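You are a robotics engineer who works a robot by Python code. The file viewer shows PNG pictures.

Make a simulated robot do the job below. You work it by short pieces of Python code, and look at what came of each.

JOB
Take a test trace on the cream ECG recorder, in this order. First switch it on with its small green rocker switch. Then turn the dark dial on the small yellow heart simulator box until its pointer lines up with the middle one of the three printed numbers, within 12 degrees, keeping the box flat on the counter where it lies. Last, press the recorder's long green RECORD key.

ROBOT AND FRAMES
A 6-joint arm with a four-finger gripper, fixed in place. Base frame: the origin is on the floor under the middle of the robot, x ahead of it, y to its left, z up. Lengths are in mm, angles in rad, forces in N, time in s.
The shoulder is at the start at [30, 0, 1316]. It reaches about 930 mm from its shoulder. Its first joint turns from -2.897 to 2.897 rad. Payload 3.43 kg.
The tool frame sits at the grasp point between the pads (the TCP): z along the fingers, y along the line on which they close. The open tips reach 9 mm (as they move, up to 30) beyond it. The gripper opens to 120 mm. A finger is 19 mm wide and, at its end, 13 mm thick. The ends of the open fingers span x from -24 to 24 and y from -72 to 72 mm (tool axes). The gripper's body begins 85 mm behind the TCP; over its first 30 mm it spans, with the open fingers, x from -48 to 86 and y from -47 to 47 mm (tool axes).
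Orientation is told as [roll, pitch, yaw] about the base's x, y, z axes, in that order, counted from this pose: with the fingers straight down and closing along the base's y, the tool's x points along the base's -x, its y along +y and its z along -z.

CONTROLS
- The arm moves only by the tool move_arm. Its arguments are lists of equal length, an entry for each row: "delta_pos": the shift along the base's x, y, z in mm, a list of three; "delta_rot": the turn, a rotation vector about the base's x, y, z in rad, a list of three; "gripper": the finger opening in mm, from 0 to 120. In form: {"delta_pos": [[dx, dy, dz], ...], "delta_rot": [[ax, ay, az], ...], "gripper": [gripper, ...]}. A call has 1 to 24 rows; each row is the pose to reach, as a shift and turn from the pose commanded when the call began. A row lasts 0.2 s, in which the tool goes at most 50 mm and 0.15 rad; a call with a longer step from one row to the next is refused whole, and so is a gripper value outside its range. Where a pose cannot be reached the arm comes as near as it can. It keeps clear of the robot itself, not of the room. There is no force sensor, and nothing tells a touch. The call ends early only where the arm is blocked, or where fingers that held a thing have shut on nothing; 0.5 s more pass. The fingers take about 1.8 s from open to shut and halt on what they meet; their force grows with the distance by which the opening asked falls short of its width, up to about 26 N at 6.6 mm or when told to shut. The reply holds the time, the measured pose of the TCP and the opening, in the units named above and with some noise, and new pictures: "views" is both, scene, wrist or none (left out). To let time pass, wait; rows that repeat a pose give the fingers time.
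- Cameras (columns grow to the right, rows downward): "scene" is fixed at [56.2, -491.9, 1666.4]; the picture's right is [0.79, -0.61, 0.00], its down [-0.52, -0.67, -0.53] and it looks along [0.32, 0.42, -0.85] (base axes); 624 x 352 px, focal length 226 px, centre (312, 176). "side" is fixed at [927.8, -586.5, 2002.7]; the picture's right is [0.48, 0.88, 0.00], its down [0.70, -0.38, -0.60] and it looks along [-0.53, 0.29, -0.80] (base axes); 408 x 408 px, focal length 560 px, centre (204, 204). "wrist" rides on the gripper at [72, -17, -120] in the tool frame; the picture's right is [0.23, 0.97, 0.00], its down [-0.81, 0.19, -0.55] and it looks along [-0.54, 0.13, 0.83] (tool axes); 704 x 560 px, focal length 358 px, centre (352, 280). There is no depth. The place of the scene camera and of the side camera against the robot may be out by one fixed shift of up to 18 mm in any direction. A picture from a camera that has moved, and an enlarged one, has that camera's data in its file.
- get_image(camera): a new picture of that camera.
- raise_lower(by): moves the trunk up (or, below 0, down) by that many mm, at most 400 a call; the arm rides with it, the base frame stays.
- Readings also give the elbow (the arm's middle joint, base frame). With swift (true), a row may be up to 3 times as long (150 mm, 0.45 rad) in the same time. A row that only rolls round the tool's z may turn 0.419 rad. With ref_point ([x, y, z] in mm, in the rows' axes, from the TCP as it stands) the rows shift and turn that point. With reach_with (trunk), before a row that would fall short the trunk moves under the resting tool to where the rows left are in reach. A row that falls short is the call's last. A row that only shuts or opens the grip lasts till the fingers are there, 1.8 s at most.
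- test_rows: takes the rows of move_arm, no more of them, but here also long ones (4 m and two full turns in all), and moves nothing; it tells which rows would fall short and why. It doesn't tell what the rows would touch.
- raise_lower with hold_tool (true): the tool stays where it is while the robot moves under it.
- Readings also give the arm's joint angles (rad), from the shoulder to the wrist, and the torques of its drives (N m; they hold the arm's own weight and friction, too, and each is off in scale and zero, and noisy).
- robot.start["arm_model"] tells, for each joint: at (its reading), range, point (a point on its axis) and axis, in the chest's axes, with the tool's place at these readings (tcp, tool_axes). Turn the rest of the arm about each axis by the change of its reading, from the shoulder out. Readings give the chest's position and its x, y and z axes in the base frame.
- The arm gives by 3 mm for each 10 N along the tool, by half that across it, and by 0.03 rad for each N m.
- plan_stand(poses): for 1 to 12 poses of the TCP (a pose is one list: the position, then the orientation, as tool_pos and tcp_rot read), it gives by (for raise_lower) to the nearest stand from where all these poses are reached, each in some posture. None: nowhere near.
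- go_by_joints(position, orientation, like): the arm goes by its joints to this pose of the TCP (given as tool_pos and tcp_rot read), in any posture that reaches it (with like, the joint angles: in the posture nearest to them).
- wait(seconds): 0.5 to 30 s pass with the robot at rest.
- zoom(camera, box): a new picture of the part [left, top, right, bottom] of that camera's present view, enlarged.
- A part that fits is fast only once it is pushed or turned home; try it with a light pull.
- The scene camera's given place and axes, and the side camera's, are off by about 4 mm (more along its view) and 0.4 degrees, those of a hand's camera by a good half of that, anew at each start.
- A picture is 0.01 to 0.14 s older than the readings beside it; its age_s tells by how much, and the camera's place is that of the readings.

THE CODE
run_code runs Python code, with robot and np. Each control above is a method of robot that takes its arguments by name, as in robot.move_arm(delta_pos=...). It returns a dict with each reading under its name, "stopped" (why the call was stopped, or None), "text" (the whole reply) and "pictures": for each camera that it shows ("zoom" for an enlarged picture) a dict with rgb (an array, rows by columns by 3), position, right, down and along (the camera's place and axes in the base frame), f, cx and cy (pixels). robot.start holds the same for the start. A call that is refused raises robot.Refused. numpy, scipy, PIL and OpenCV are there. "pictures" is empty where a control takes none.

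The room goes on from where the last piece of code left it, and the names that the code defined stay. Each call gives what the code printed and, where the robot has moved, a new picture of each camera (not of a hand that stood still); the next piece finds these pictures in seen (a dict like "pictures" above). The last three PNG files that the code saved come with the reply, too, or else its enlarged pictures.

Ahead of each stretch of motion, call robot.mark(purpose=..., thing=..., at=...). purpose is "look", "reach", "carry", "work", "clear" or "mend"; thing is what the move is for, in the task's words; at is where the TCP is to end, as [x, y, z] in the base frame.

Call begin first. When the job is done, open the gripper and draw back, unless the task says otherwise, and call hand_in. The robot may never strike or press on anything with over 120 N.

Request:
begin()

```text
The code runs in /workdir/runs/start0.
time: 0.0
tool_pos: [484.8, -109.1, 1316.2]
tcp_rot: [0.0, -0.001, -0.002]
gripper_width: 119.7
joint angles: [0.237, 0.323, 0.0, 1.592, 0.0, 1.227, -0.237]
joint torques: [-0.69, -15.51, -0.43, -10.05, -0.05, 0.01, -0.03]
elbow: [174.5, -37.8, 1637.7]
trunk travel left (down, up): [-227.0, 213.0]
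chest position: [0.1, 0.4, 1315.6]
chest axes: [[1.0, 0.0, 0.0], [0.0, 1.0, 0.0], [0.0, 0.0, 1.0]]
at 0 s; pictures: scene, wrist, side
```

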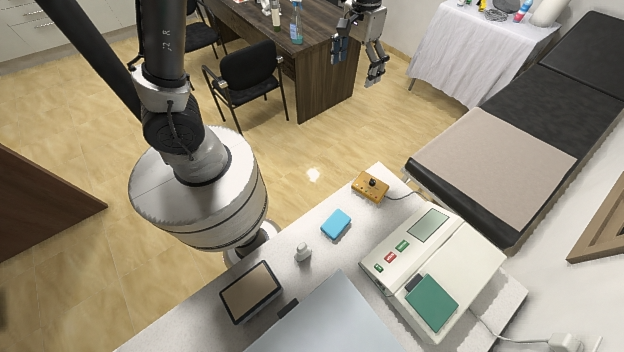

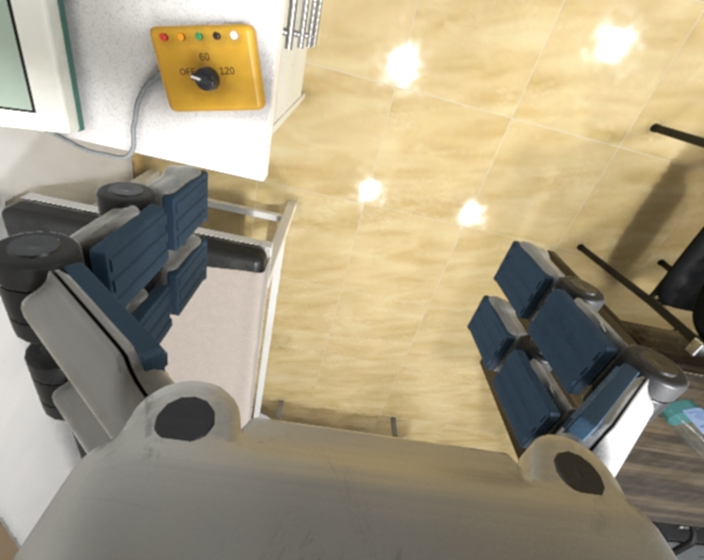

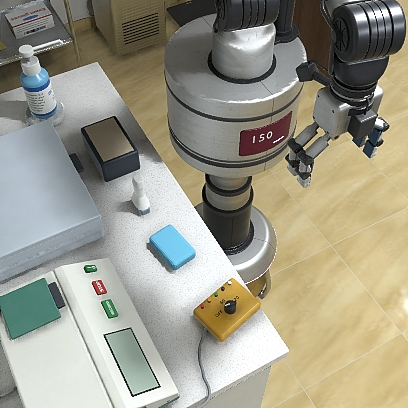

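```python
from PIL import Image
print(robot.start.keys())
print(robot.start['arm_model'])
for k,v in robot.start['pictures'].items():
    print(k,{a:b for a,b in v.items() if a!='rgb'})
z1=robot.zoom(camera='scene',box=[360,225,430,285])
z2=robot.zoom(camera='side',box=[66,252,134,326])
z3=robot.zoom(camera='wrist',box=[140,10,280,125])
for z in (z1,z2,z3):
    v=z['pictures']['zoom'];print(v['rgb'].shape,{a:b for a,b in v.items() if a!='rgb'})
```

```text
dict_keys(['stopped', 'text', 'time', 'tool_pos', 'tcp_rot', 'gripper_width', 'joint angles', 'joint torques', 'elbow', 'trunk travel left (down, up)', 'chest position', 'chest axes', 'pictures', 'arm_model'])
{'at': [0.23806, 0.32341, 0.0, 1.59104, 0.0, 1.22697, -0.23806], 'range': [[-2.86234, 2.86234], [-1.46608, 2.05949], [0.0, 0.0], [0.03491, 2.56563], [-2.86234, 2.86234], [-2.00713, 2.00713], [-3.00197, 3.00197]], 'point': [[30.0, 0.0, -163.8], [30.0, 0.0, 0.0], [62.8, -8.0, 100.6], [173.3, -34.8, 323.5], [281.0, -60.9, 323.1], [484.1, -110.2, 248.3], [484.1, -110.2, 178.3]], 'axis': [[0.0, 0.0, -1.0], [0.2358, 0.9718, 0.0], [0.0, 0.0, 0.0], [0.2358, 0.9718, 0.0], [0.9149, -0.2221, -0.337], [0.2358, 0.9718, -0.0001], [0.0, -0.0001, -1.0]], 'slides': [False, False, False, False, False, False, False], 'tcp': [484.1, -110.2, 0.3], 'tool_axes': [[-1.0, 0.0, 0.0], [0.0, 1.0, -0.0001], [0.0, -0.0001, -1.0]]}
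scene {'position': array([  56.2, -491.9, 1666.4]), 'right': array([ 0.7939, -0.6081,  0.    ]), 'down': array([-0.5151, -0.6725, -0.5315]), 'along': array([ 0.3232,  0.4219, -0.8471]), 'f': 225.7, 'cx': 312.0, 'cy': 176.0, 'age_s': 0.067}
wrist {'position': array([ 411.8, -126.8, 1435.6]), 'right': array([-2.305e-01,  9.731e-01,  5.000e-04]), 'down': array([0.8104, 0.1916, 0.5536]), 'along': array([ 0.5386,  0.128 , -0.8328]), 'f': 357.7, 'cx': 352.0, 'cy': 280.0, 'age_s': 0.031}
side {'position': array([ 927.8, -586.5, 2002.7]), 'right': array([0.4779, 0.8784, 0.    ]), 'down': array([ 0.7025, -0.3822, -0.6004]), 'along': array([-0.5274,  0.2869, -0.7997]), 'f': 560.5, 'cx': 204.0, 'cy': 204.0, 'age_s': 0.074}
(352, 624, 3) {'position': array([  56.2, -491.9, 1666.4]), 'right': array([ 0.7939, -0.6081,  0.    ]), 'down': array([-0.5151, -0.6725, -0.5315]), 'along': array([ 0.3232,  0.4219, -0.8471]), 'f': 1324.2, 'cx': -174.9, 'cy': -287.5, 'age_s': 0.067}
(408, 408, 3) {'position': array([ 927.8, -586.5, 2002.7]), 'right': array([0.4779, 0.8784, 0.    ]), 'down': array([ 0.7025, -0.3822, -0.6004]), 'along': array([-0.5274,  0.2869, -0.7997]), 'f': 3090.2, 'cx': 777.4, 'cy': -264.6, 'age_s': 0.074}
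(560, 704, 3) {'position': array([ 411.8, -126.8, 1435.6]), 'right': array([-2.305e-01,  9.731e-01,  5.000e-04]), 'down': array([0.8104, 0.1916, 0.5536]), 'along': array([ 0.5386,  0.128 , -0.8328]), 'f': 1742.0, 'cx': 1043.5, 'cy': 1314.8, 'age_s': 0.031}
at 0 s; pictures: 002_zoom.png, 003_zoom.png, 004_zoom.png
```

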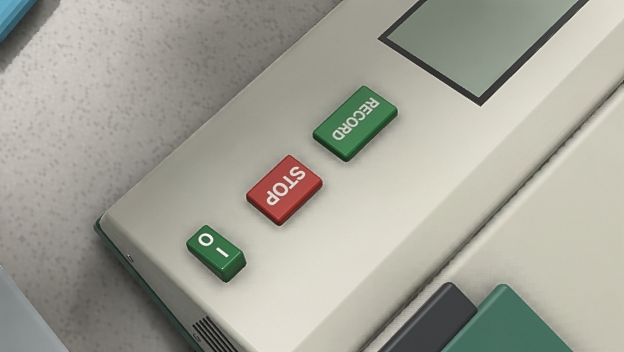

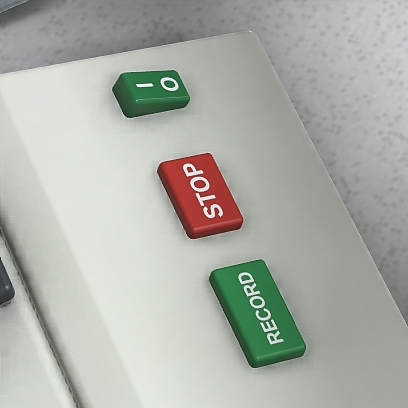

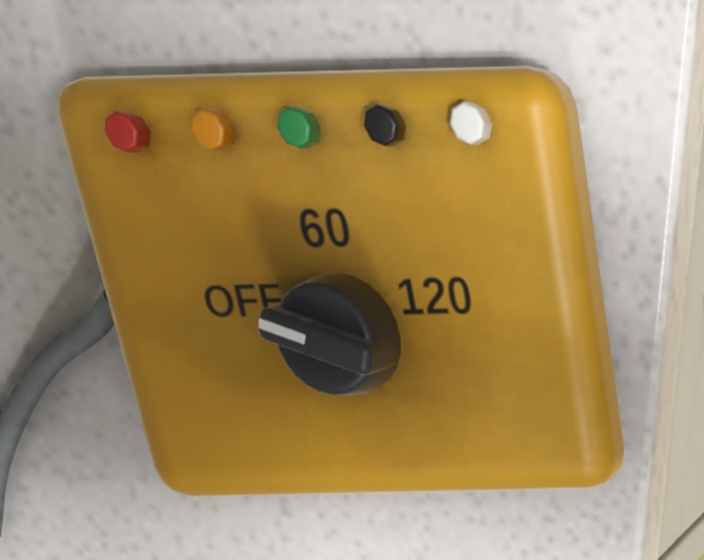

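```python
Z1=z1['pictures']['zoom'];Z2=z2['pictures']['zoom'];Z3=z3['pictures']['zoom']
Z4=robot.zoom(camera='scene',box=[335,157,405,215])['pictures']['zoom']
Z5=robot.zoom(camera='side',box=[190,273,264,347])['pictures']['zoom']
Z6=robot.zoom(camera='side',box=[0,220,188,408])['pictures']['zoom']
for v in (Z4,Z5,Z6):
    print(v['rgb'].shape,{a:b for a,b in v.items() if a!='rgb'})
```

```text
(352, 624, 3) {'position': array([  56.2, -491.9, 1666.4]), 'right': array([ 0.7939, -0.6081,  0.    ]), 'down': array([-0.5151, -0.6725, -0.5315]), 'along': array([ 0.3232,  0.4219, -0.8471]), 'f': 1369.9, 'cx': -40.0, 'cy': 115.3, 'age_s': 0.067}
(408, 408, 3) {'position': array([ 927.8, -586.5, 2002.7]), 'right': array([0.4779, 0.8784, 0.    ]), 'down': array([ 0.7025, -0.3822, -0.6004]), 'along': array([-0.5274,  0.2869, -0.7997]), 'f': 3090.2, 'cx': 77.2, 'cy': -380.4, 'age_s': 0.074}
(408, 408, 3) {'position': array([ 927.8, -586.5, 2002.7]), 'right': array([0.4779, 0.8784, 0.    ]), 'down': array([ 0.7025, -0.3822, -0.6004]), 'along': array([-0.5274,  0.2869, -0.7997]), 'f': 1216.4, 'cx': 442.7, 'cy': -34.7, 'age_s': 0.074}
at 0 s; pictures: 005_zoom.png, 006_zoom.png, 007_zoom.png
```

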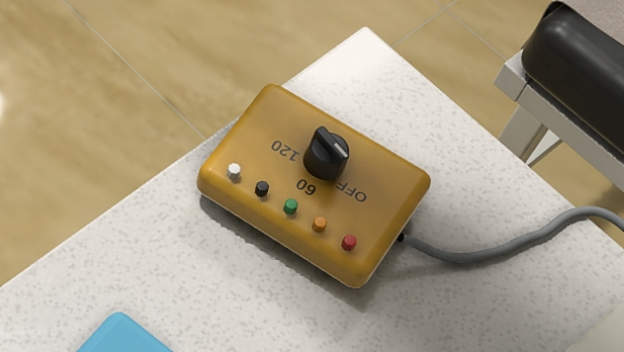

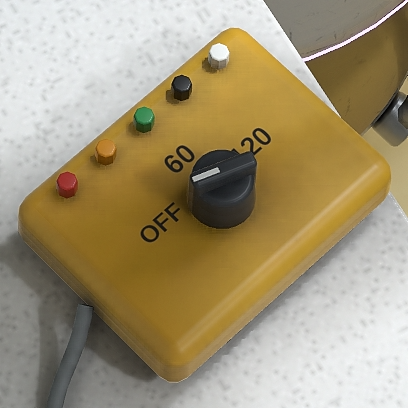

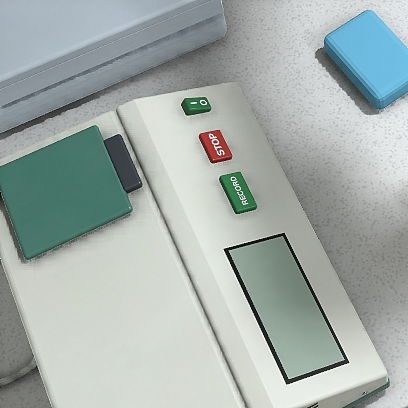

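```python
def ray(c,uv):
    d=np.array(c['along'])+np.array(c['right'])*(uv[0]-c['cx'])/c['f']+np.array(c['down'])*(uv[1]-c['cy'])/c['f']
    return np.array(c['position'],float),d/np.linalg.norm(d)
def tri(*obs):
    A=np.zeros((3,3));b=np.zeros(3);rs=[]
    for c,uv in obs:
        o,d=ray(c,uv);M=np.eye(3)-np.outer(d,d);A+=M;b+=M@o;rs.append((o,M))
    p=np.linalg.solve(A,b)
    return p,[round(float(np.linalg.norm(M@(p-o))),1) for o,M in rs]
def proj(c,p):
    q=np.array(p)-c['position'];z=q@c['along']
    return np.array([c['cx']+c['f']*(q@c['right'])/z,c['cy']+c['f']*(q@c['down'])/z])
def onz(c,uv,z):
    o,d=ray(c,uv);return o+d*(z-o[2])/d[2]
np.set_printoptions(precision=1,suppress=True)
box={'red':((349,241),(66,181),(123,131)),'orange':((320,223),(105,148),(209,128)),'green':((290,205),(143,116),(295,126)),'black':((262,187),(181,84),(380,124)),'white':((233,170),(218,52),(467,121)),
'60':((307,186),(179,159),(324,228)),'ptr_out':((347,156),(193,180),(260,324)),'ptr_in':((335,144),(218,170),(305,339))}
for k,(a,b,c) in box.items():
    print(k,tri((Z4,a),(Z5,b)),tri((Z4,a),(Z5,b),(Z3,c)), proj(Z3,tri((Z4,a),(Z5,b))[0]),c)
rec={'I':((222,253),(144,85)),'O':((205,240),(169,84)),'STOP':((286,187),(202,190)),'REC':((355,119),(260,308)),'scr1':((378,39),None)}
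for k,(a,b) in rec.items():
    if b: print(k,tri((Z1,a),(Z2,b)))
print(tri((Z1,(378,39)),(Z6,(284,233))),tri((Z1,(481,106)),(Z6,(224,249))))
def up(c,box,s,name):
    im=Image.fromarray(c['rgb']).crop(box);im=im.resize((im.width*s,im.height*s),Image.BICUBIC);im.save(name)
up(Z1,(170,205,270,295),8,'a.png');up(Z2,(100,50,200,140),8,'b.png')
```

```text
red (array([ 460.4, -338.9,  944.6]), [1.9, 1.9]) (array([ 459. , -338.2,  943. ]), [3.0, 1.7, 2.6]) [113.2 148.9] (123, 131)
orange (array([ 455.5, -319.7,  944.6]), [2.2, 2.2]) (array([ 453.9, -318.9,  942.9]), [3.5, 1.9, 2.9]) [197.2 146.8] (209, 128)
green (array([ 450.3, -300.2,  944. ]), [2.1, 2.1]) (array([ 448.8, -299.4,  942.4]), [3.3, 1.9, 2.7]) [284.1 144. ] (295, 126)
black (array([ 445.5, -280.9,  944.3]), [2.3, 2.3]) (array([ 443.9, -280. ,  942.7]), [3.6, 2.0, 2.9]) [368.1 142.8] (380, 124)
white (array([ 440.1, -261.4,  943.8]), [2.5, 2.5]) (array([ 438.6, -260.4,  942.2]), [3.6, 2.1, 2.8]) [454.7 138.8] (467, 121)
60 (array([ 470.5, -295.8,  939. ]), [2.1, 2.1]) (array([ 468.9, -294.7,  936.9]), [3.6, 1.8, 3.1]) [310.7 246.7] (324, 228)
ptr_out (array([ 490.6, -302. ,  962.6]), [2.2, 2.2]) (array([ 489.3, -301.1,  960.8]), [3.3, 1.9, 2.6]) [248.7 340.4] (260, 324)
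ptr_in (array([ 491.3, -291.6,  962.1]), [2.1, 2.1]) (array([ 490. , -290.8,  960.4]), [3.2, 1.9, 2.5]) [294.3 354.8] (305, 339)
I (array([ 283.2, -512.9,  978.5]), [1.5, 1.5])
O (array([ 283.2, -503.8,  971.8]), [1.5, 1.5])
STOP (array([ 333.3, -510.6,  974. ]), [1.8, 1.8])
REC (array([ 387.9, -509.8,  972.5]), [1.3, 1.3])
(array([ 439.2, -488.9,  956.7]), [1.4, 1.4]) (array([ 439.7, -544.5,  982.5]), [1.3, 1.3])
at 0 s; pictures: a.png, b.png
```

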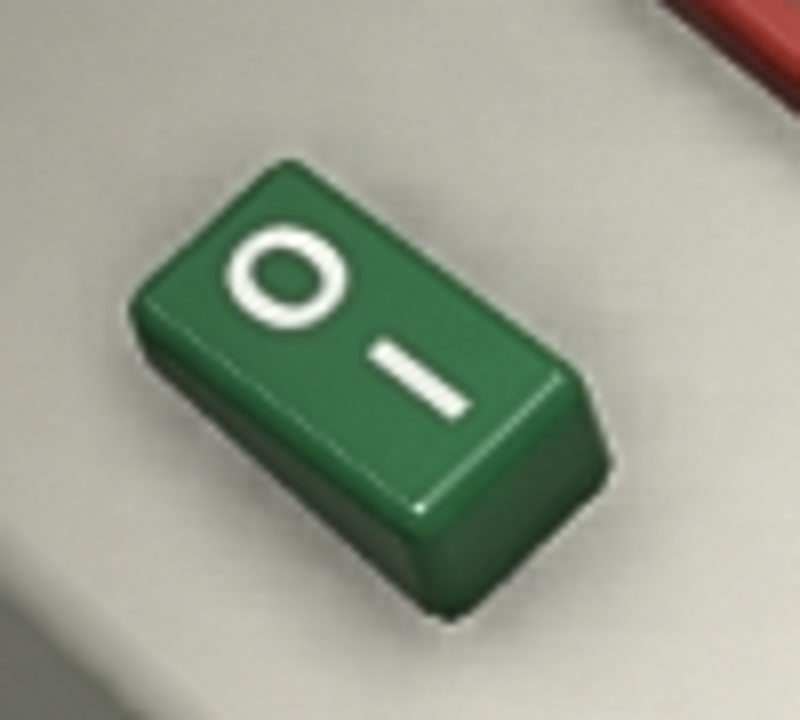

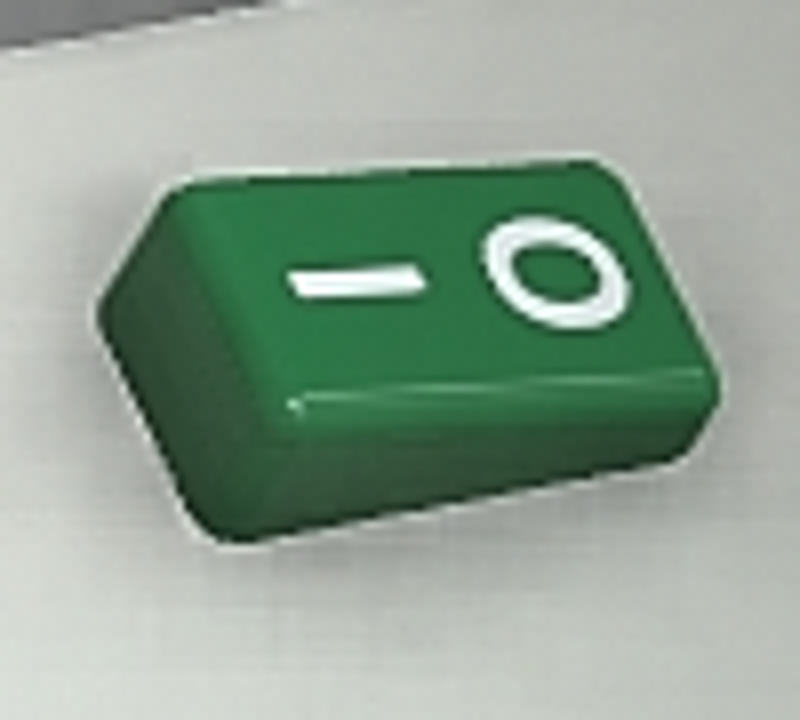

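```python
S=robot.start['pictures']
Z7=robot.zoom(camera='scene',box=[270,200,540,352])['pictures']['zoom']
Z8=robot.zoom(camera='side',box=[275,80,400,205])['pictures']['zoom']
Z9=robot.zoom(camera='scene',box=[300,0,420,95])['pictures']['zoom']
print(tri((S['scene'],(340,269)),(S['side'],(101,218))))
print(robot.test_rows(delta_pos=[[-215,-394,-230],[-215,-394,-320],[5,-180,-250],[5,-180,-350]],delta_rot=[[0,0,0]]*4,gripper=[0,0,50,50])['text'])
```

```text
(array([ 188.4, -445.7,  994.9]), [2.6, 2.6])
every row is in reach
at 0 s; pictures: scene, wrist, side, 008_zoom.png, 009_zoom.png, 010_zoom.png
```

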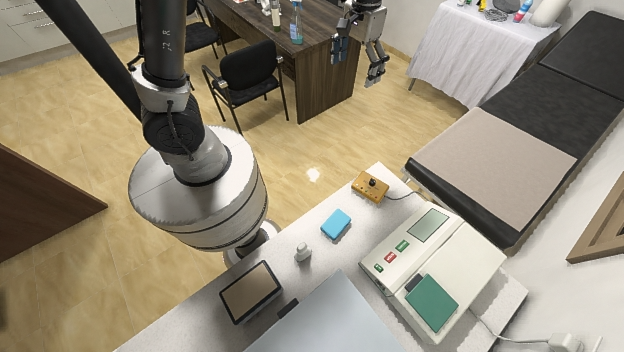

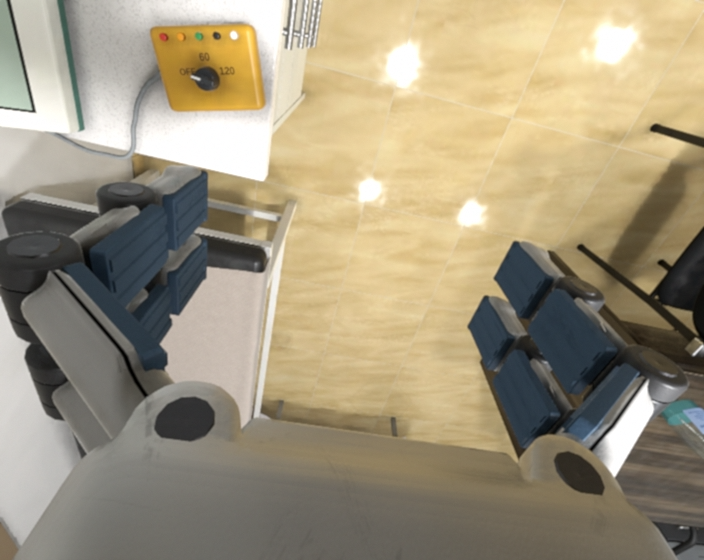

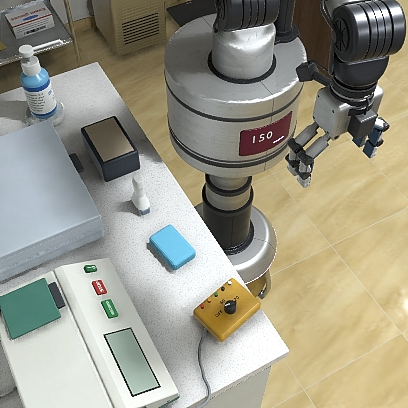

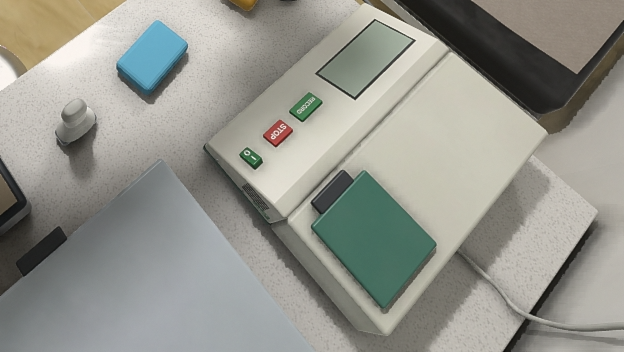

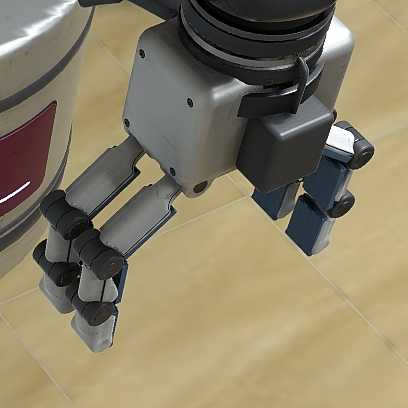

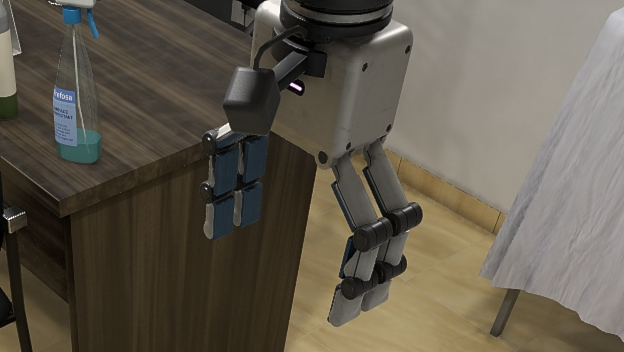

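```python
from scipy.spatial.transform import Rotation as Rot
cmd={'p':np.array([484.4,-109.6,1316.0]),'R':Rot.identity(),'g':120.}
def smooth(s): return s*s*(3-2*s)
def bez(P,s):
    P=[np.array(p,float) for p in P]
    while len(P)>1: P=[a+(b-a)*s for a,b in zip(P[:-1],P[1:])]
    return P[0]
def send(ps,Rs,gs,views='none',test=False):
    dp=[[float(x) for x in (p-cmd['p'])] for p in ps]
    dr=[[float(x) for x in (R*cmd['R'].inv()).as_rotvec()] for R in Rs]
    gs=[float(g) for g in gs]
    if test: return robot.test_rows(delta_pos=dp,delta_rot=dr,gripper=gs)
    r=robot.move_arm(delta_pos=dp,delta_rot=dr,gripper=gs)
    cmd['p']=np.array(ps[-1],float);cmd['R']=Rs[-1];cmd['g']=gs[-1]
    print(r['text']);print('cmd',cmd['p'],'stopped',r['stopped'])
    return r
def path(ctrl,n,R=None,g=None,p0=None,R0=None):
    p0=cmd['p'] if p0 is None else p0;R0=cmd['R'] if R0 is None else R0
    R=R0 if R is None else R
    rv=(R*R0.inv()).as_rotvec()
    ss=[smooth((i+1)/n) for i in range(n)]
    ps=[bez([p0]+list(ctrl),s) for s in ss]
    Rs=[Rot.from_rotvec(rv*s)*R0 for s in ss]
    gs=[cmd['g'] if g is None else g]*n
    return ps,Rs,gs
ps,Rs,gs=path([[268,-500,1200],[268,-500,1065]],22,g=0)
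gs=list(np.clip(np.linspace(110,-100,22),0,120))
print(np.linalg.norm(np.diff([cmd['p']]+ps,axis=0),axis=1))
robot.mark(purpose='reach',thing='small green rocker switch',at=[268,-500,1065])
r=send(ps,Rs,gs)
```

```text
[ 5.5 15.7 24.4 31.5 36.8 40.3 42.2 42.6 41.6 39.5 36.6 33.1 29.3 25.4
 21.7 18.3 15.3 12.6 10.   7.4  4.7  1.6]
time: 4.7
tool_pos: [267.7, -500.7, 1064.9]
tcp_rot: [0.002, 0.0, 0.004]
gripper_width: 0.0
joint angles: [1.127, 0.874, 0.0, 1.468, -0.002, 0.803, -1.129]
joint torques: [-0.56, -22.29, -1.3, -8.08, -0.09, -0.11, 0.0]
elbow: [155.4, -269.0, 1515.6]
joints allow a turn about the tool's z of: [4.014, -1.745]
trunk travel left (down, up): [-227.0, 213.0]
chest position: [0.2, 0.3, 1315.6]
chest axes: [[1.0, 0.0, -0.0001], [0.0, 1.0, 0.0001], [0.0001, -0.0001, 1.0]]
cmd [ 268. -500. 1065.] stopped None
at 5 s; pictures: scene, wrist, side
```

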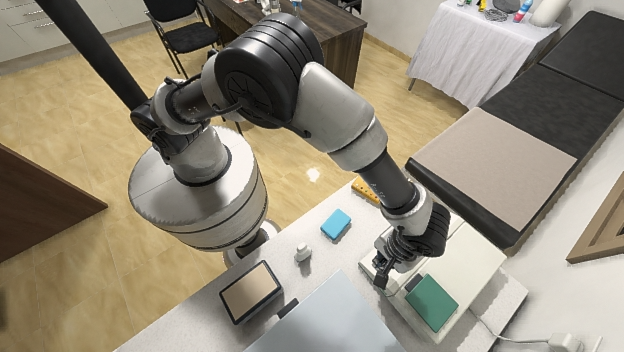

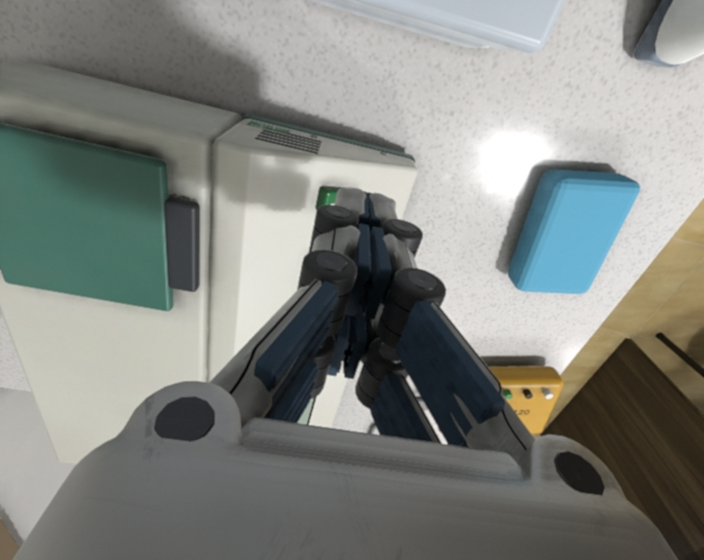

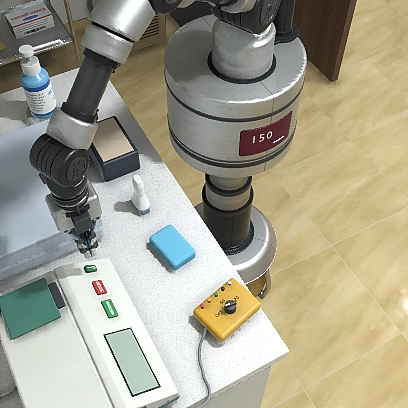

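```python
W1=seen['wrist'];S1=dict(seen)
def zoom(cam,box): return robot.zoom(camera=cam,box=box)['pictures']['zoom']
A1=zoom('wrist',[280,130,440,258])
A2=zoom('side',[54,216,122,284])
A3=zoom('wrist',[470,340,590,436])
for v in (W1,A1,A2,A3):
    print(v['rgb'].shape,{a:b for a,b in v.items() if a!='rgb'})
print(proj(A1,[283.2,-512.9,978.5]),proj(A1,[283.2,-503.8,971.8]))
for dx in (-24,-5,5,24):
  for dy in (-13,0,13):
    p=cmd['p']+[dx,dy,-30];print(dx,dy,proj(A1,p),proj(A2,p))
```

```text
(560, 704, 3) {'position': array([ 196.2, -518.6, 1184.6]), 'right': array([-0.2,  1. ,  0. ]), 'down': array([0.8, 0.2, 0.6]), 'along': array([ 0.5,  0.1, -0.8]), 'f': 357.7, 'cx': 352.0, 'cy': 280.0, 'age_s': 0.041}
(560, 704, 3) {'position': array([ 196.2, -518.6, 1184.6]), 'right': array([-0.2,  1. ,  0. ]), 'down': array([0.8, 0.2, 0.6]), 'along': array([ 0.5,  0.1, -0.8]), 'f': 1565.0, 'cx': 317.0, 'cy': 656.2, 'age_s': 0.041}
(408, 408, 3) {'position': array([ 927.8, -586.5, 2002.7]), 'right': array([0.5, 0.9, 0. ]), 'down': array([ 0.7, -0.4, -0.6]), 'along': array([-0.5,  0.3, -0.8]), 'f': 3362.9, 'cx': 900.0, 'cy': -72.0, 'age_s': 0.051}
(560, 704, 3) {'position': array([ 196.2, -518.6, 1184.6]), 'right': array([-0.2,  1. ,  0. ]), 'down': array([0.8, 0.2, 0.6]), 'along': array([ 0.5,  0.1, -0.8]), 'f': 2086.7, 'cx': -686.3, 'cy': -350.0, 'age_s': 0.041}
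[208.1 355.4] [272.5 350.8]
-24 -13 [253.9 213.2] [136.9 139.1]
-24 0 [384.1 243.6] [172.5 124. ]
-24 13 [511.5 273.3] [207.8 109. ]
-5 -13 [215.2 390.8] [156.9 180.1]
-5 0 [337.7 417.5] [192.7 164.8]
-5 13 [457.6 443.5] [228.3 149.5]
5 -13 [196.7 475.6] [167.5 202. ]
5 0 [315.5 500.5] [203.5 186.5]
5 13 [431.9 524.9] [239.2 171.1]
24 -13 [164.7 622.4] [188.1 244.2]
24 0 [277.  644.5] [224.3 228.4]
24 13 [387.2 666.2] [260.2 212.7]
at 5 s; pictures: 015_zoom.png, 016_zoom.png, 017_zoom.png
```

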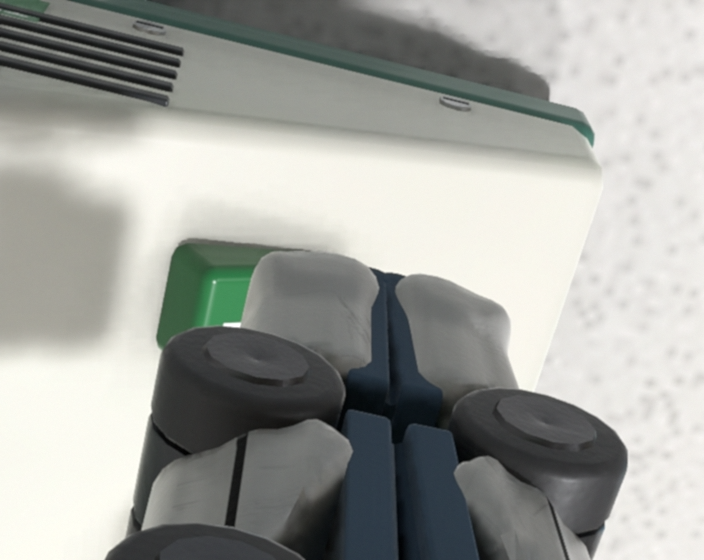

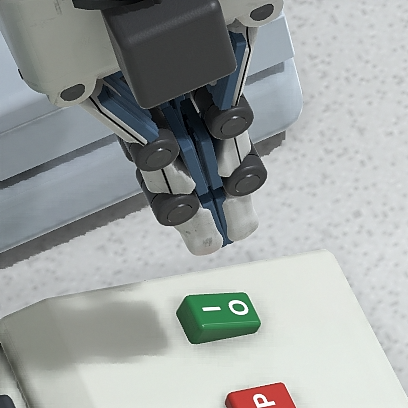

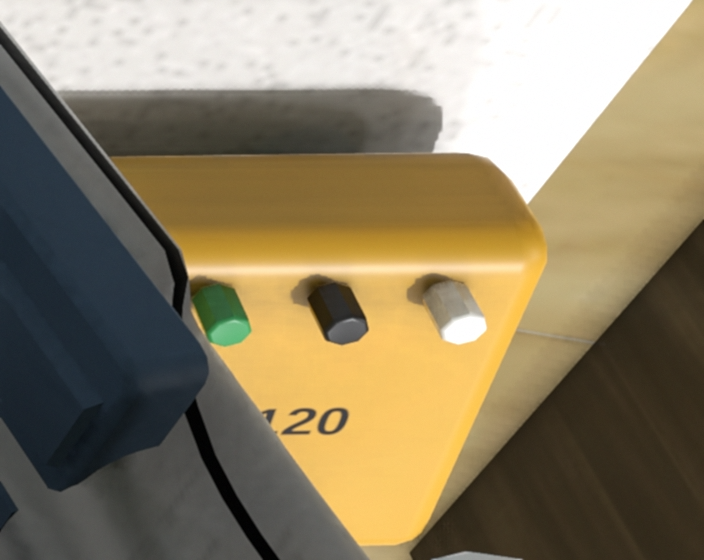

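```python
A4=zoom('wrist',[0,110,270,325])
A5=zoom('side',[0,266,80,346])
A6=zoom('scene',[380,265,490,340])
```

```text
at 5 s; pictures: 018_zoom.png, 019_zoom.png, 020_zoom.png
```

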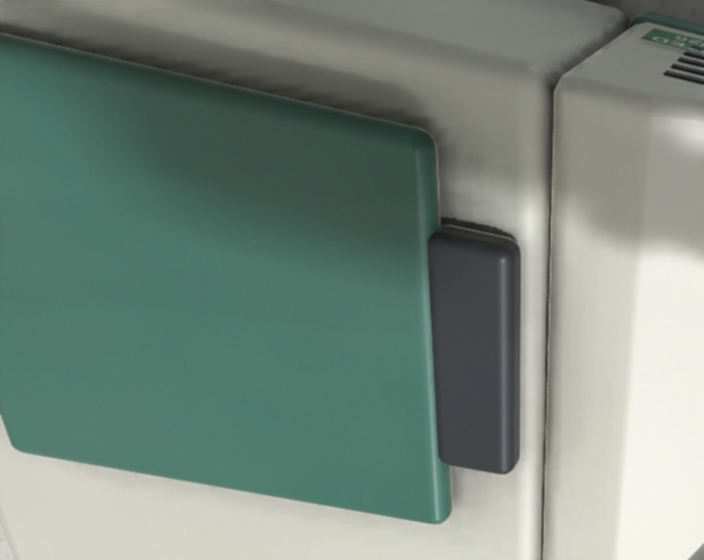

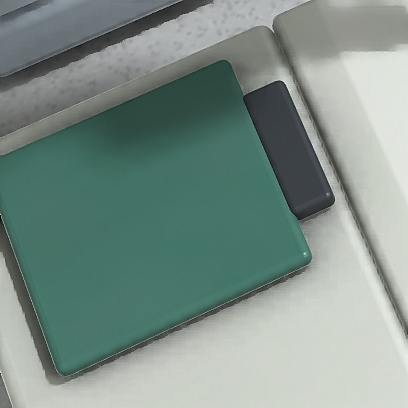

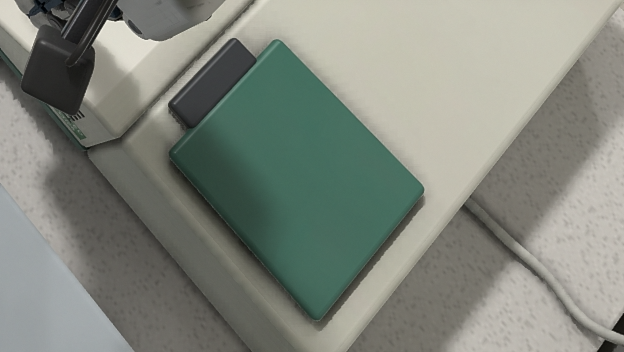

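```python
from scipy.optimize import least_squares
def kind(c):
    p=np.array(c['position'])
    if np.linalg.norm(p-S['scene']['position'])<2: return 'scene'
    if np.linalg.norm(p-S['side']['position'])<2: return 'side'
    return 'wrist'
OBS={}
for k,(a,b,c) in box.items(): OBS[k]=[(Z4,a),(Z5,b),(Z3,c)]
OBS['white'].append((A3,(464,329)));OBS['black'].append((A3,(346,329)));OBS['green'].append((A3,(228,331)))
OBS['Iend']=[(A1,(224,323)),(Z1,(227.1,257.6)),(Z2,(135.9,83.9))]
OBS['rc']=[(A1,(208,272)),(Z1,(222.3,269.8)),(Z2,(123,73.7))]
for k in ('I','O','STOP','REC'): OBS[k]=[(Z1,rec[k][0]),(Z2,rec[k][1])]
OBS['lid1']=[(A4,(423,145)),(A5,(228,63)),(A6,(172,156))]
OBS['lid2']=[(A4,(440,519)),(A5,(307,258)),(A6,(278,42))]
OBS['lid3']=[(A4,(14,447)),(A5,(61,369)),(A6,(422,191))]
OBS['lat1']=[(A4,(508,254)),(A5,(282,83)),(A6,(171,106))]
OBS['lat2']=[(A4,(508,469)),(A5,(330,197)),(A6,(235,40))]
def corr(c,x):
    k=kind(c);B=np.array([c['right'],c['down'],c['along']]).T
    c2=dict(c)
    if k=='wrist':
        t=B@x[15:18];w=B@x[18:21]
    else:
        o=3 if k=='scene' else 9
        t=x[:3]+B@x[o:o+3];w=B@x[o+3:o+6]
    B2=Rot.from_rotvec(w).as_matrix()@B
    c2['position']=np.array(c['position'])+t;c2['right'],c2['down'],c2['along']=B2.T
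    return c2
TIPS=[(A1,(388,271),np.array([268,-500.3,1065]),-1),(A2,(226,243),np.array([268,-500.3,1065]),1)]
sig=np.array([8]*3+[2.5,2.5,5,.005,.005,.005]*2+[1.5,1.5,2.5,.003,.003,.003])
def bundle():
    names=list(OBS)
    x0=np.concatenate([np.zeros(21),[22.5,27]]+[tri(*OBS[k])[0] for k in names])
    def res(x):
        r=list(x[:21]/sig)+[(x[21]-22.5)/1.5,(x[22]-27)/4]
        def e(c,p,uv,s):
            c2=corr(c,x);return (proj(c2,p)-uv)*np.linalg.norm(p-c2['position'])/c['f']/s
        for i,k in enumerate(names):
            p=x[23+3*i:26+3*i]
            for c,uv in OBS[k]: r+=list(e(c,p,uv,1.2 if k[:3] in('lid','lat') else 0.7))
        for c,uv,p,sg in TIPS: r+=list(e(c,p+[sg*x[21],0,-x[22]],uv,0.7))
        return np.array(r)
    s=least_squares(res,x0,x_scale=np.concatenate([sig,np.ones(len(x0)-21)]))
    C=np.linalg.inv(s.jac.T@s.jac);sd=np.sqrt(np.diag(C))
    print('cost',s.cost,len(s.fun)-len(x0),'shift',s.x[:3],'norm',s.x[:21]/sig,'tip',s.x[21:23],sd[21:23])
    P={k:s.x[23+3*i:26+3*i] for i,k in enumerate(names)}
    for i,k in enumerate(names): print(k,P[k],sd[23+3*i:26+3*i])
    return s.x,P
X,P=bundle()
def T(*obs): return tri(*[(corr(c,X),uv) for c,uv in obs])
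f1=lambda u,v:(Z1,(170+u/8,205+v/8));f2=lambda u,v:(Z2,(100+u/8,50+v/8))
print('rocker corners')
print(T(f1(418,520),f2(180,190)),T(f1(572,372),f2(288,415)),T(f1(288,162),f2(712,378)),T(f1(137,302),f2(605,165)))
print('screen',T((Z1,(378,39)),(Z6,(284,233))),T((Z1,(481,106)),(Z6,(224,249))))
```

```text
cost 8.78596316435281 59 shift [-7.9  3.5  5.1] norm [-1.   0.4  0.6 -0.5 -0.1 -0.7  0.9  0.4  0.8 -0.   0.2  0.1 -0.5 -0.2
 -0.1 -0.3 -0.1 -0.   0.8 -0.2 -1.2] tip [22.7 27.7] [1.2 2.8]
red [ 455.2 -336.2  950. ] [1.  1.  2.1]
orange [ 450.1 -316.9  950. ] [1.  1.  2.1]
green [ 445.1 -297.6  950.1] [1. 1. 2.]
black [ 440.2 -278.4  950.3] [1. 1. 2.]
white [ 434.9 -258.9  950.4] [1. 1. 2.]
60 [ 464.9 -292.9  944.5] [1.  1.  2.1]
ptr_out [ 485.2 -299.2  968.3] [1.  1.  2.1]
ptr_in [ 485.9 -289.   968. ] [1.  1.  2.1]
Iend [ 276.1 -512.9  982.9] [0.8 0.7 2.2]
rc [ 269.8 -515.7  983.2] [0.8 0.7 2.2]
I [ 276.7 -510.1  980.8] [0.9 0.7 2.3]
O [ 276.7 -501.   974.2] [0.9 0.7 2.3]
STOP [ 327.1 -508.   976.9] [0.9 0.7 2.2]
REC [ 382.  -507.2  976. ] [0.9 0.8 2.2]
lid1 [ 269.  -601.6  999.2] [0.9 0.9 2.5]
lid2 [ 365.  -601.8  999.4] [1.1 0.8 2.3]
lid3 [ 364.4 -697.8 1000.8] [1.1 1.  2.2]
lat1 [ 288.2 -585.1  999.6] [1.  0.8 2.4]
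lat2 [ 345.2 -585.2  999.8] [1.1 0.8 2.3]
rocker corners
(array([ 270.1, -515.7,  983.9]), [0.2, 0.2]) (array([ 283.9, -515.6,  983.6]), [0.3, 0.3]) (array([ 283.5, -496.3,  970.4]), [0.0, 0.0]) (array([ 270. , -496.4,  970.3]), [0.0, 0.0])
screen (array([ 433.5, -486.4,  960.8]), [0.0, 0.0]) (array([ 433.8, -542.2,  986.3]), [0.1, 0.1])
at 5 s; pictures: none, as the robot has not moved
```

```python
npan=np.array([0,np.sin(np.radians(24.6)),np.cos(np.radians(24.6))])
Rr=Rot.from_rotvec([np.radians(-10),0,0])
touch=np.array([262.8,-498.2,1008.4])
pre=touch+8*npan
robot.mark(purpose='reach',thing='small green rocker switch',at=[float(v) for v in pre])
r=send(*path([pre+12*npan,pre],6,R=Rr))
B1=zoom('side',[54,226,122,294]);B2=zoom('wrist',[280,160,440,288])
```

```text
time: 6.4
tool_pos: [262.5, -495.7, 1017.1]
tcp_rot: [-0.171, 0.003, 0.003]
gripper_width: 0.0
joint angles: [1.098, 0.883, 0.0, 1.665, -0.185, 0.447, -0.941]
joint torques: [0.28, -20.38, -0.36, -7.64, -0.08, -0.24, -0.02]
elbow: [167.2, -265.4, 1510.6]
joints allow a turn about the tool's z of: [3.84, -2.094]
trunk travel left (down, up): [-227.0, 213.0]
chest position: [0.1, 0.2, 1315.6]
chest axes: [[1.0, 0.0, 0.0], [0.0, 1.0, 0.0002], [0.0, -0.0002, 1.0]]
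cmd [ 262.8 -494.9 1015.7] stopped None
at 6 s; pictures: scene, wrist, side, 022_zoom.png, 023_zoom.png
```

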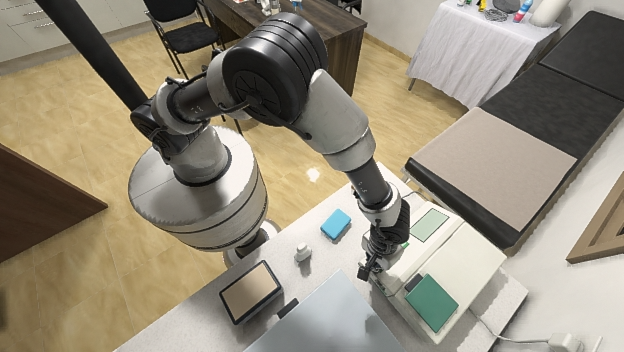

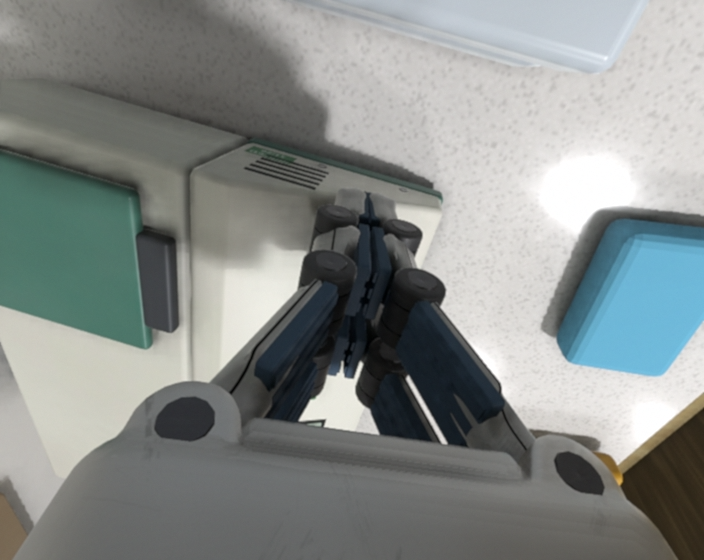

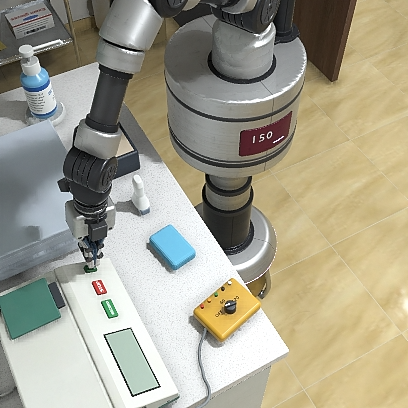

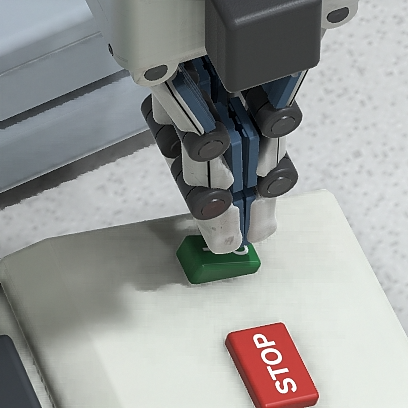

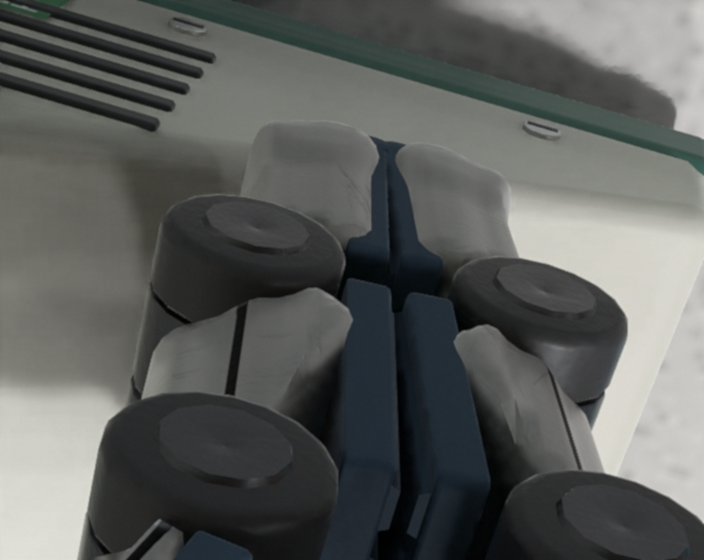

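```python
print(proj(corr(B1,X),np.array(r['tool_pos'])+Rr.apply([22.7,0,-27.7])),proj(corr(B1,X),np.array(r['tool_pos'])+Rr.apply([22.7,-12,-27])))
tgt=touch-5*npan
robot.mark(purpose='work',thing='small green rocker switch',at=[float(v) for v in tgt])
r=send(*path([tgt],5))
B3=zoom('side',[54,226,122,294]);B4=zoom('side',[30,248,190,408])
```

```text
[241.7 242.3] [209.  252.2]
time: 7.6
tool_pos: [261.9, -501.0, 1006.5]
tcp_rot: [-0.173, 0.003, 0.003]
gripper_width: 0.0
joint angles: [1.101, 0.915, 0.0, 1.642, -0.185, 0.438, -0.944]
joint torques: [-0.24, -20.53, -1.68, -6.64, -0.14, -0.28, -0.08]
elbow: [167.7, -269.0, 1502.1]
joints allow a turn about the tool's z of: [3.84, -2.094]
trunk travel left (down, up): [-227.0, 213.0]
chest position: [0.1, 0.5, 1315.6]
chest axes: [[1.0, 0.0, 0.0], [0.0, 1.0, 0.0], [0.0, 0.0, 1.0]]
cmd [ 262.8 -500.3 1003.9] stopped None
at 8 s; pictures: scene, wrist, side, 026_zoom.png, 027_zoom.png
```

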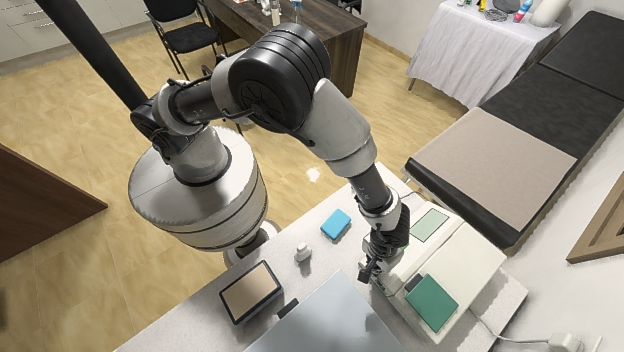

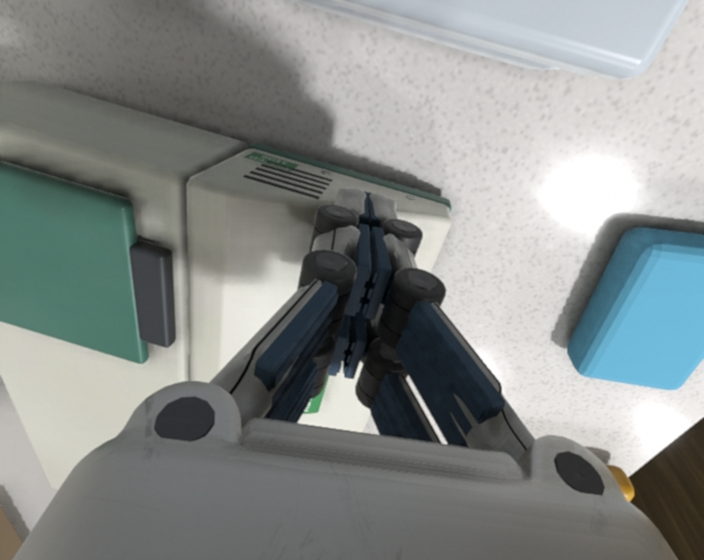

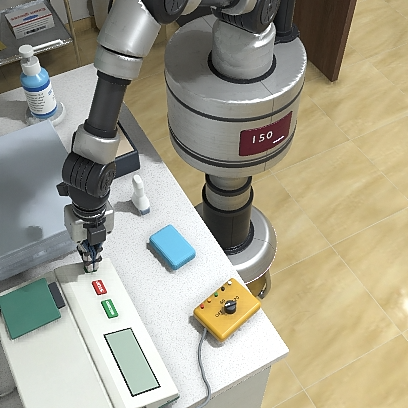

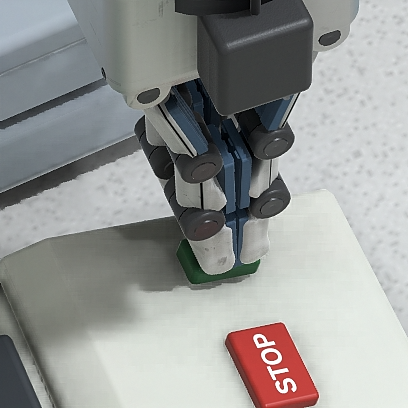

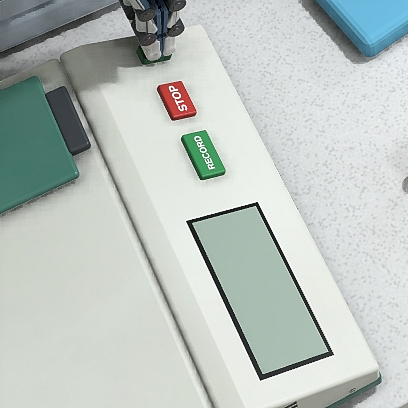

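```python
def side_by(cs,box,s,name):
    ims=[Image.fromarray(c['rgb']).crop(box) for c in cs];w,h=ims[0].size
    o=Image.new('RGB',(w*s*len(ims),h*s))
    for i,im in enumerate(ims): o.paste(im.resize((w*s,h*s),Image.BICUBIC),(i*w*s,0))
    o.save(name)
side_by([B1,B3],(165,200,285,300),6,'a.png')
for i in range(4):
    q=robot.get_image(camera='wrist');print(q.get('tool_pos'),q.get('joint torques'),q['pictures']['wrist']['position'])
```

```text
None None [ 190.6 -496.  1127.6]
None None [ 190.6 -496.  1127.6]
None None [ 190.6 -496.  1127.6]
None None [ 190.6 -496.  1127.6]
at 8 s; pictures: a.png
```

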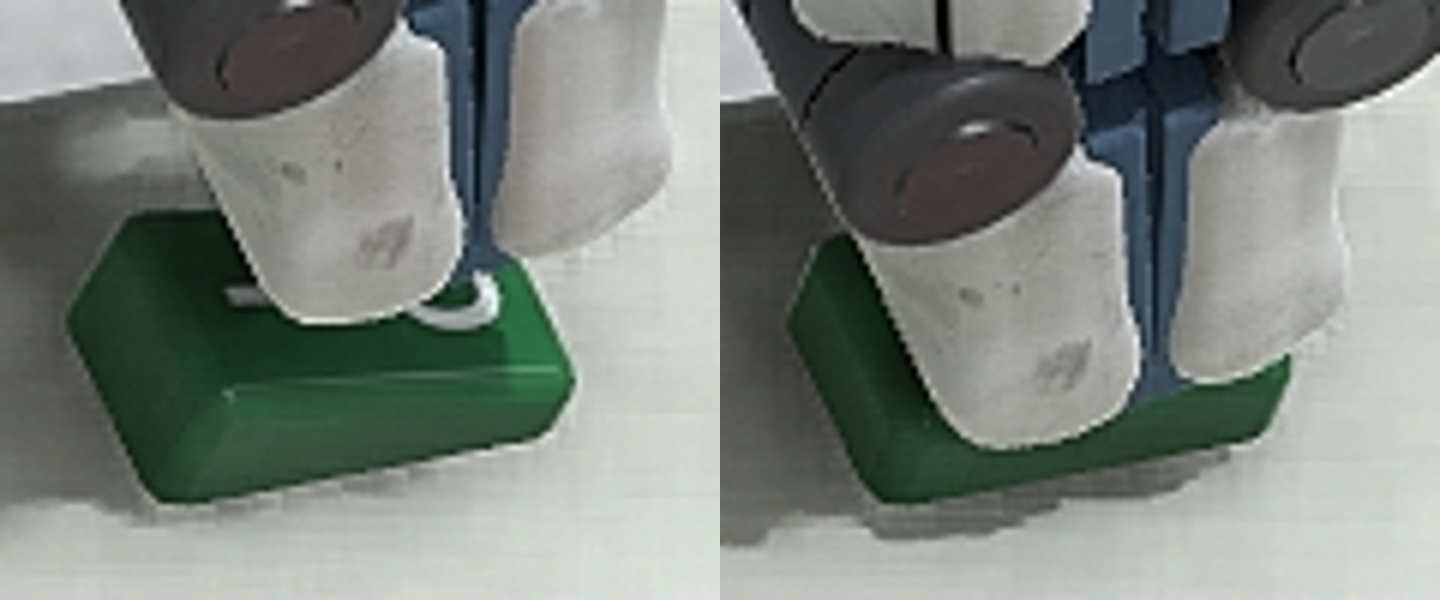

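```python
import os
print(sorted(os.listdir('.')))
B5=zoom('side',[0,220,188,408])
side_by([Z6,B5],(0,0,408,408),2,'a.png')
c=corr(B3,X)
piv=np.array([0,-509.8,971.5])
for ang in (0,10,15,20,25):
    out=[]
    for p in ([270,-515.7,983.9],[283.9,-515.6,983.6],[283.5,-496.3,970.4]):
        q=Rot.from_rotvec([np.radians(ang),0,0]).apply(np.array(p)-piv)+piv
        out.append((proj(c,q)-[165,200])*6)
    print(ang,out)
```

```text
['.link', '.mark', '.new', '.shown', 'a.png', 'b.png', 'now.json', 'pics', 'printed.txt']
0 [array([136.5, 215. ]), array([226.4, 398.8]), array([568.1, 370.1])]
10 [array([107. , 240.2]), array([197.4, 423.6]), array([561.7, 350. ])]
15 [array([ 94. , 253.3]), array([184.6, 436.4]), array([556.1, 341. ])]
20 [array([ 82.3, 266.6]), array([173.1, 449.4]), array([548.9, 333. ])]
25 [array([ 72., 280.]), array([163.1, 462.5]), array([540.2, 325.9])]
at 8 s; pictures: a.png
```

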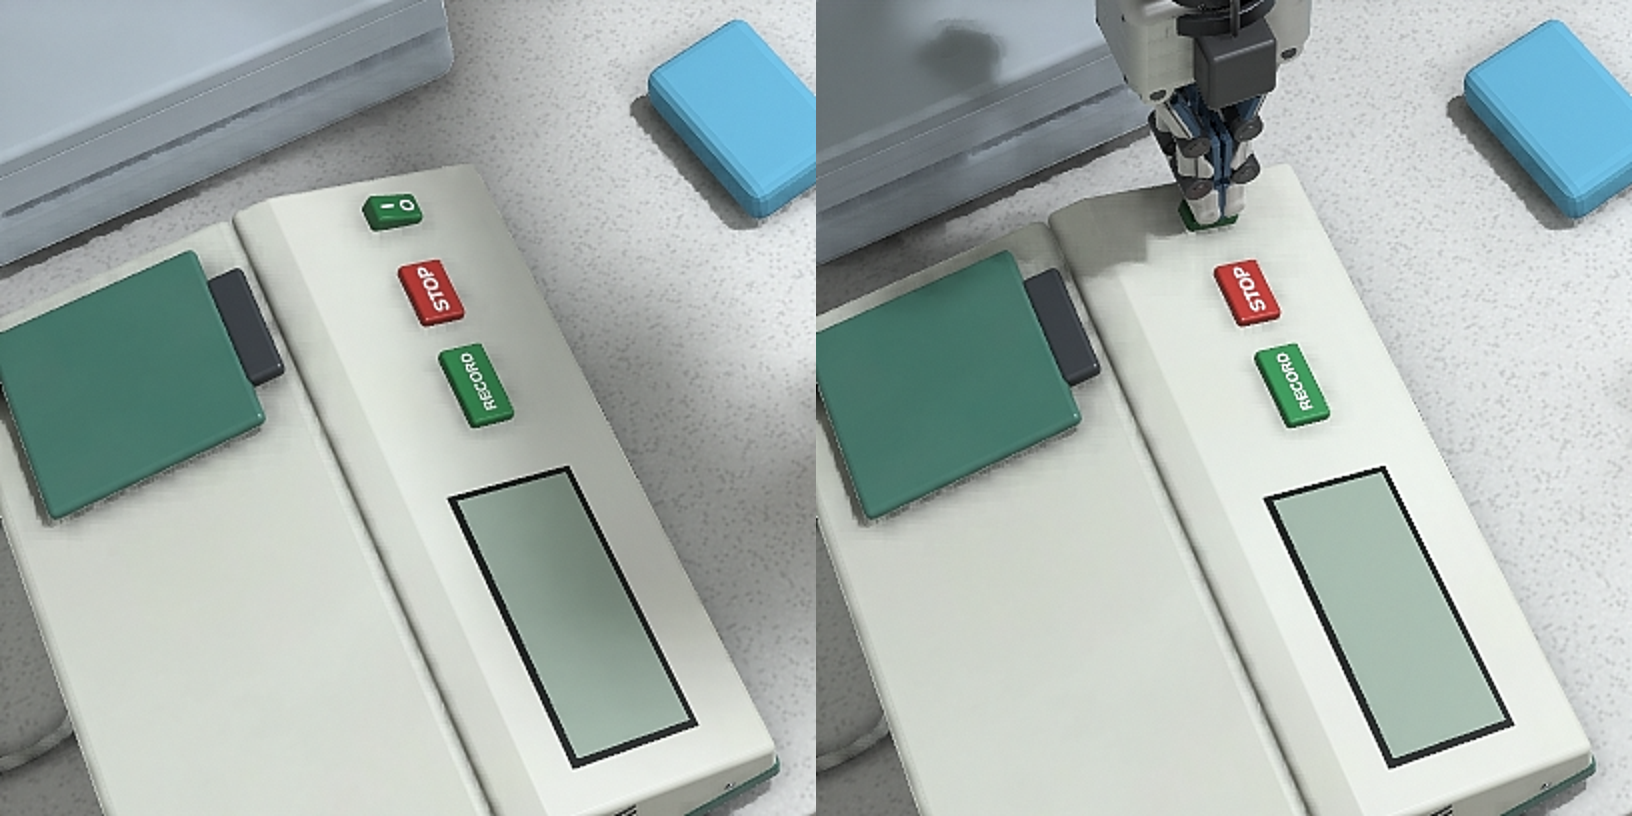

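```python
tgt=cmd['p']+np.array([0,-2.0,-3.0])
robot.mark(purpose='work',thing='small green rocker switch',at=[float(v) for v in tgt])
r=send(*path([tgt],2))
B6=zoom('side',[54,226,122,294]);B7=zoom('side',[0,220,188,408])
side_by([B1,B3,B6],(165,200,285,300),5,'a.png')
side_by([B5,B7],(0,0,408,408),2,'b.png')
```

```text
time: 8.3
tool_pos: [262.0, -500.9, 1004.5]
tcp_rot: [-0.171, 0.003, 0.003]
gripper_width: 0.0
joint angles: [1.103, 0.922, 0.0, 1.632, -0.182, 0.442, -0.948]
joint torques: [-0.14, -18.44, -1.45, -7.96, -0.03, -1.14, -0.11]
elbow: [165.0, -270.8, 1499.5]
joints allow a turn about the tool's z of: [3.84, -2.094]
trunk travel left (down, up): [-227.0, 213.0]
chest position: [-0.6, 0.2, 1315.9]
chest axes: [[1.0, 0.0, 0.0005], [0.0, 1.0, -0.0009], [-0.0005, 0.0009, 1.0]]
cmd [ 262.8 -502.3 1000.9] stopped None
at 8 s; pictures: scene, wrist, side, a.png, b.png
```

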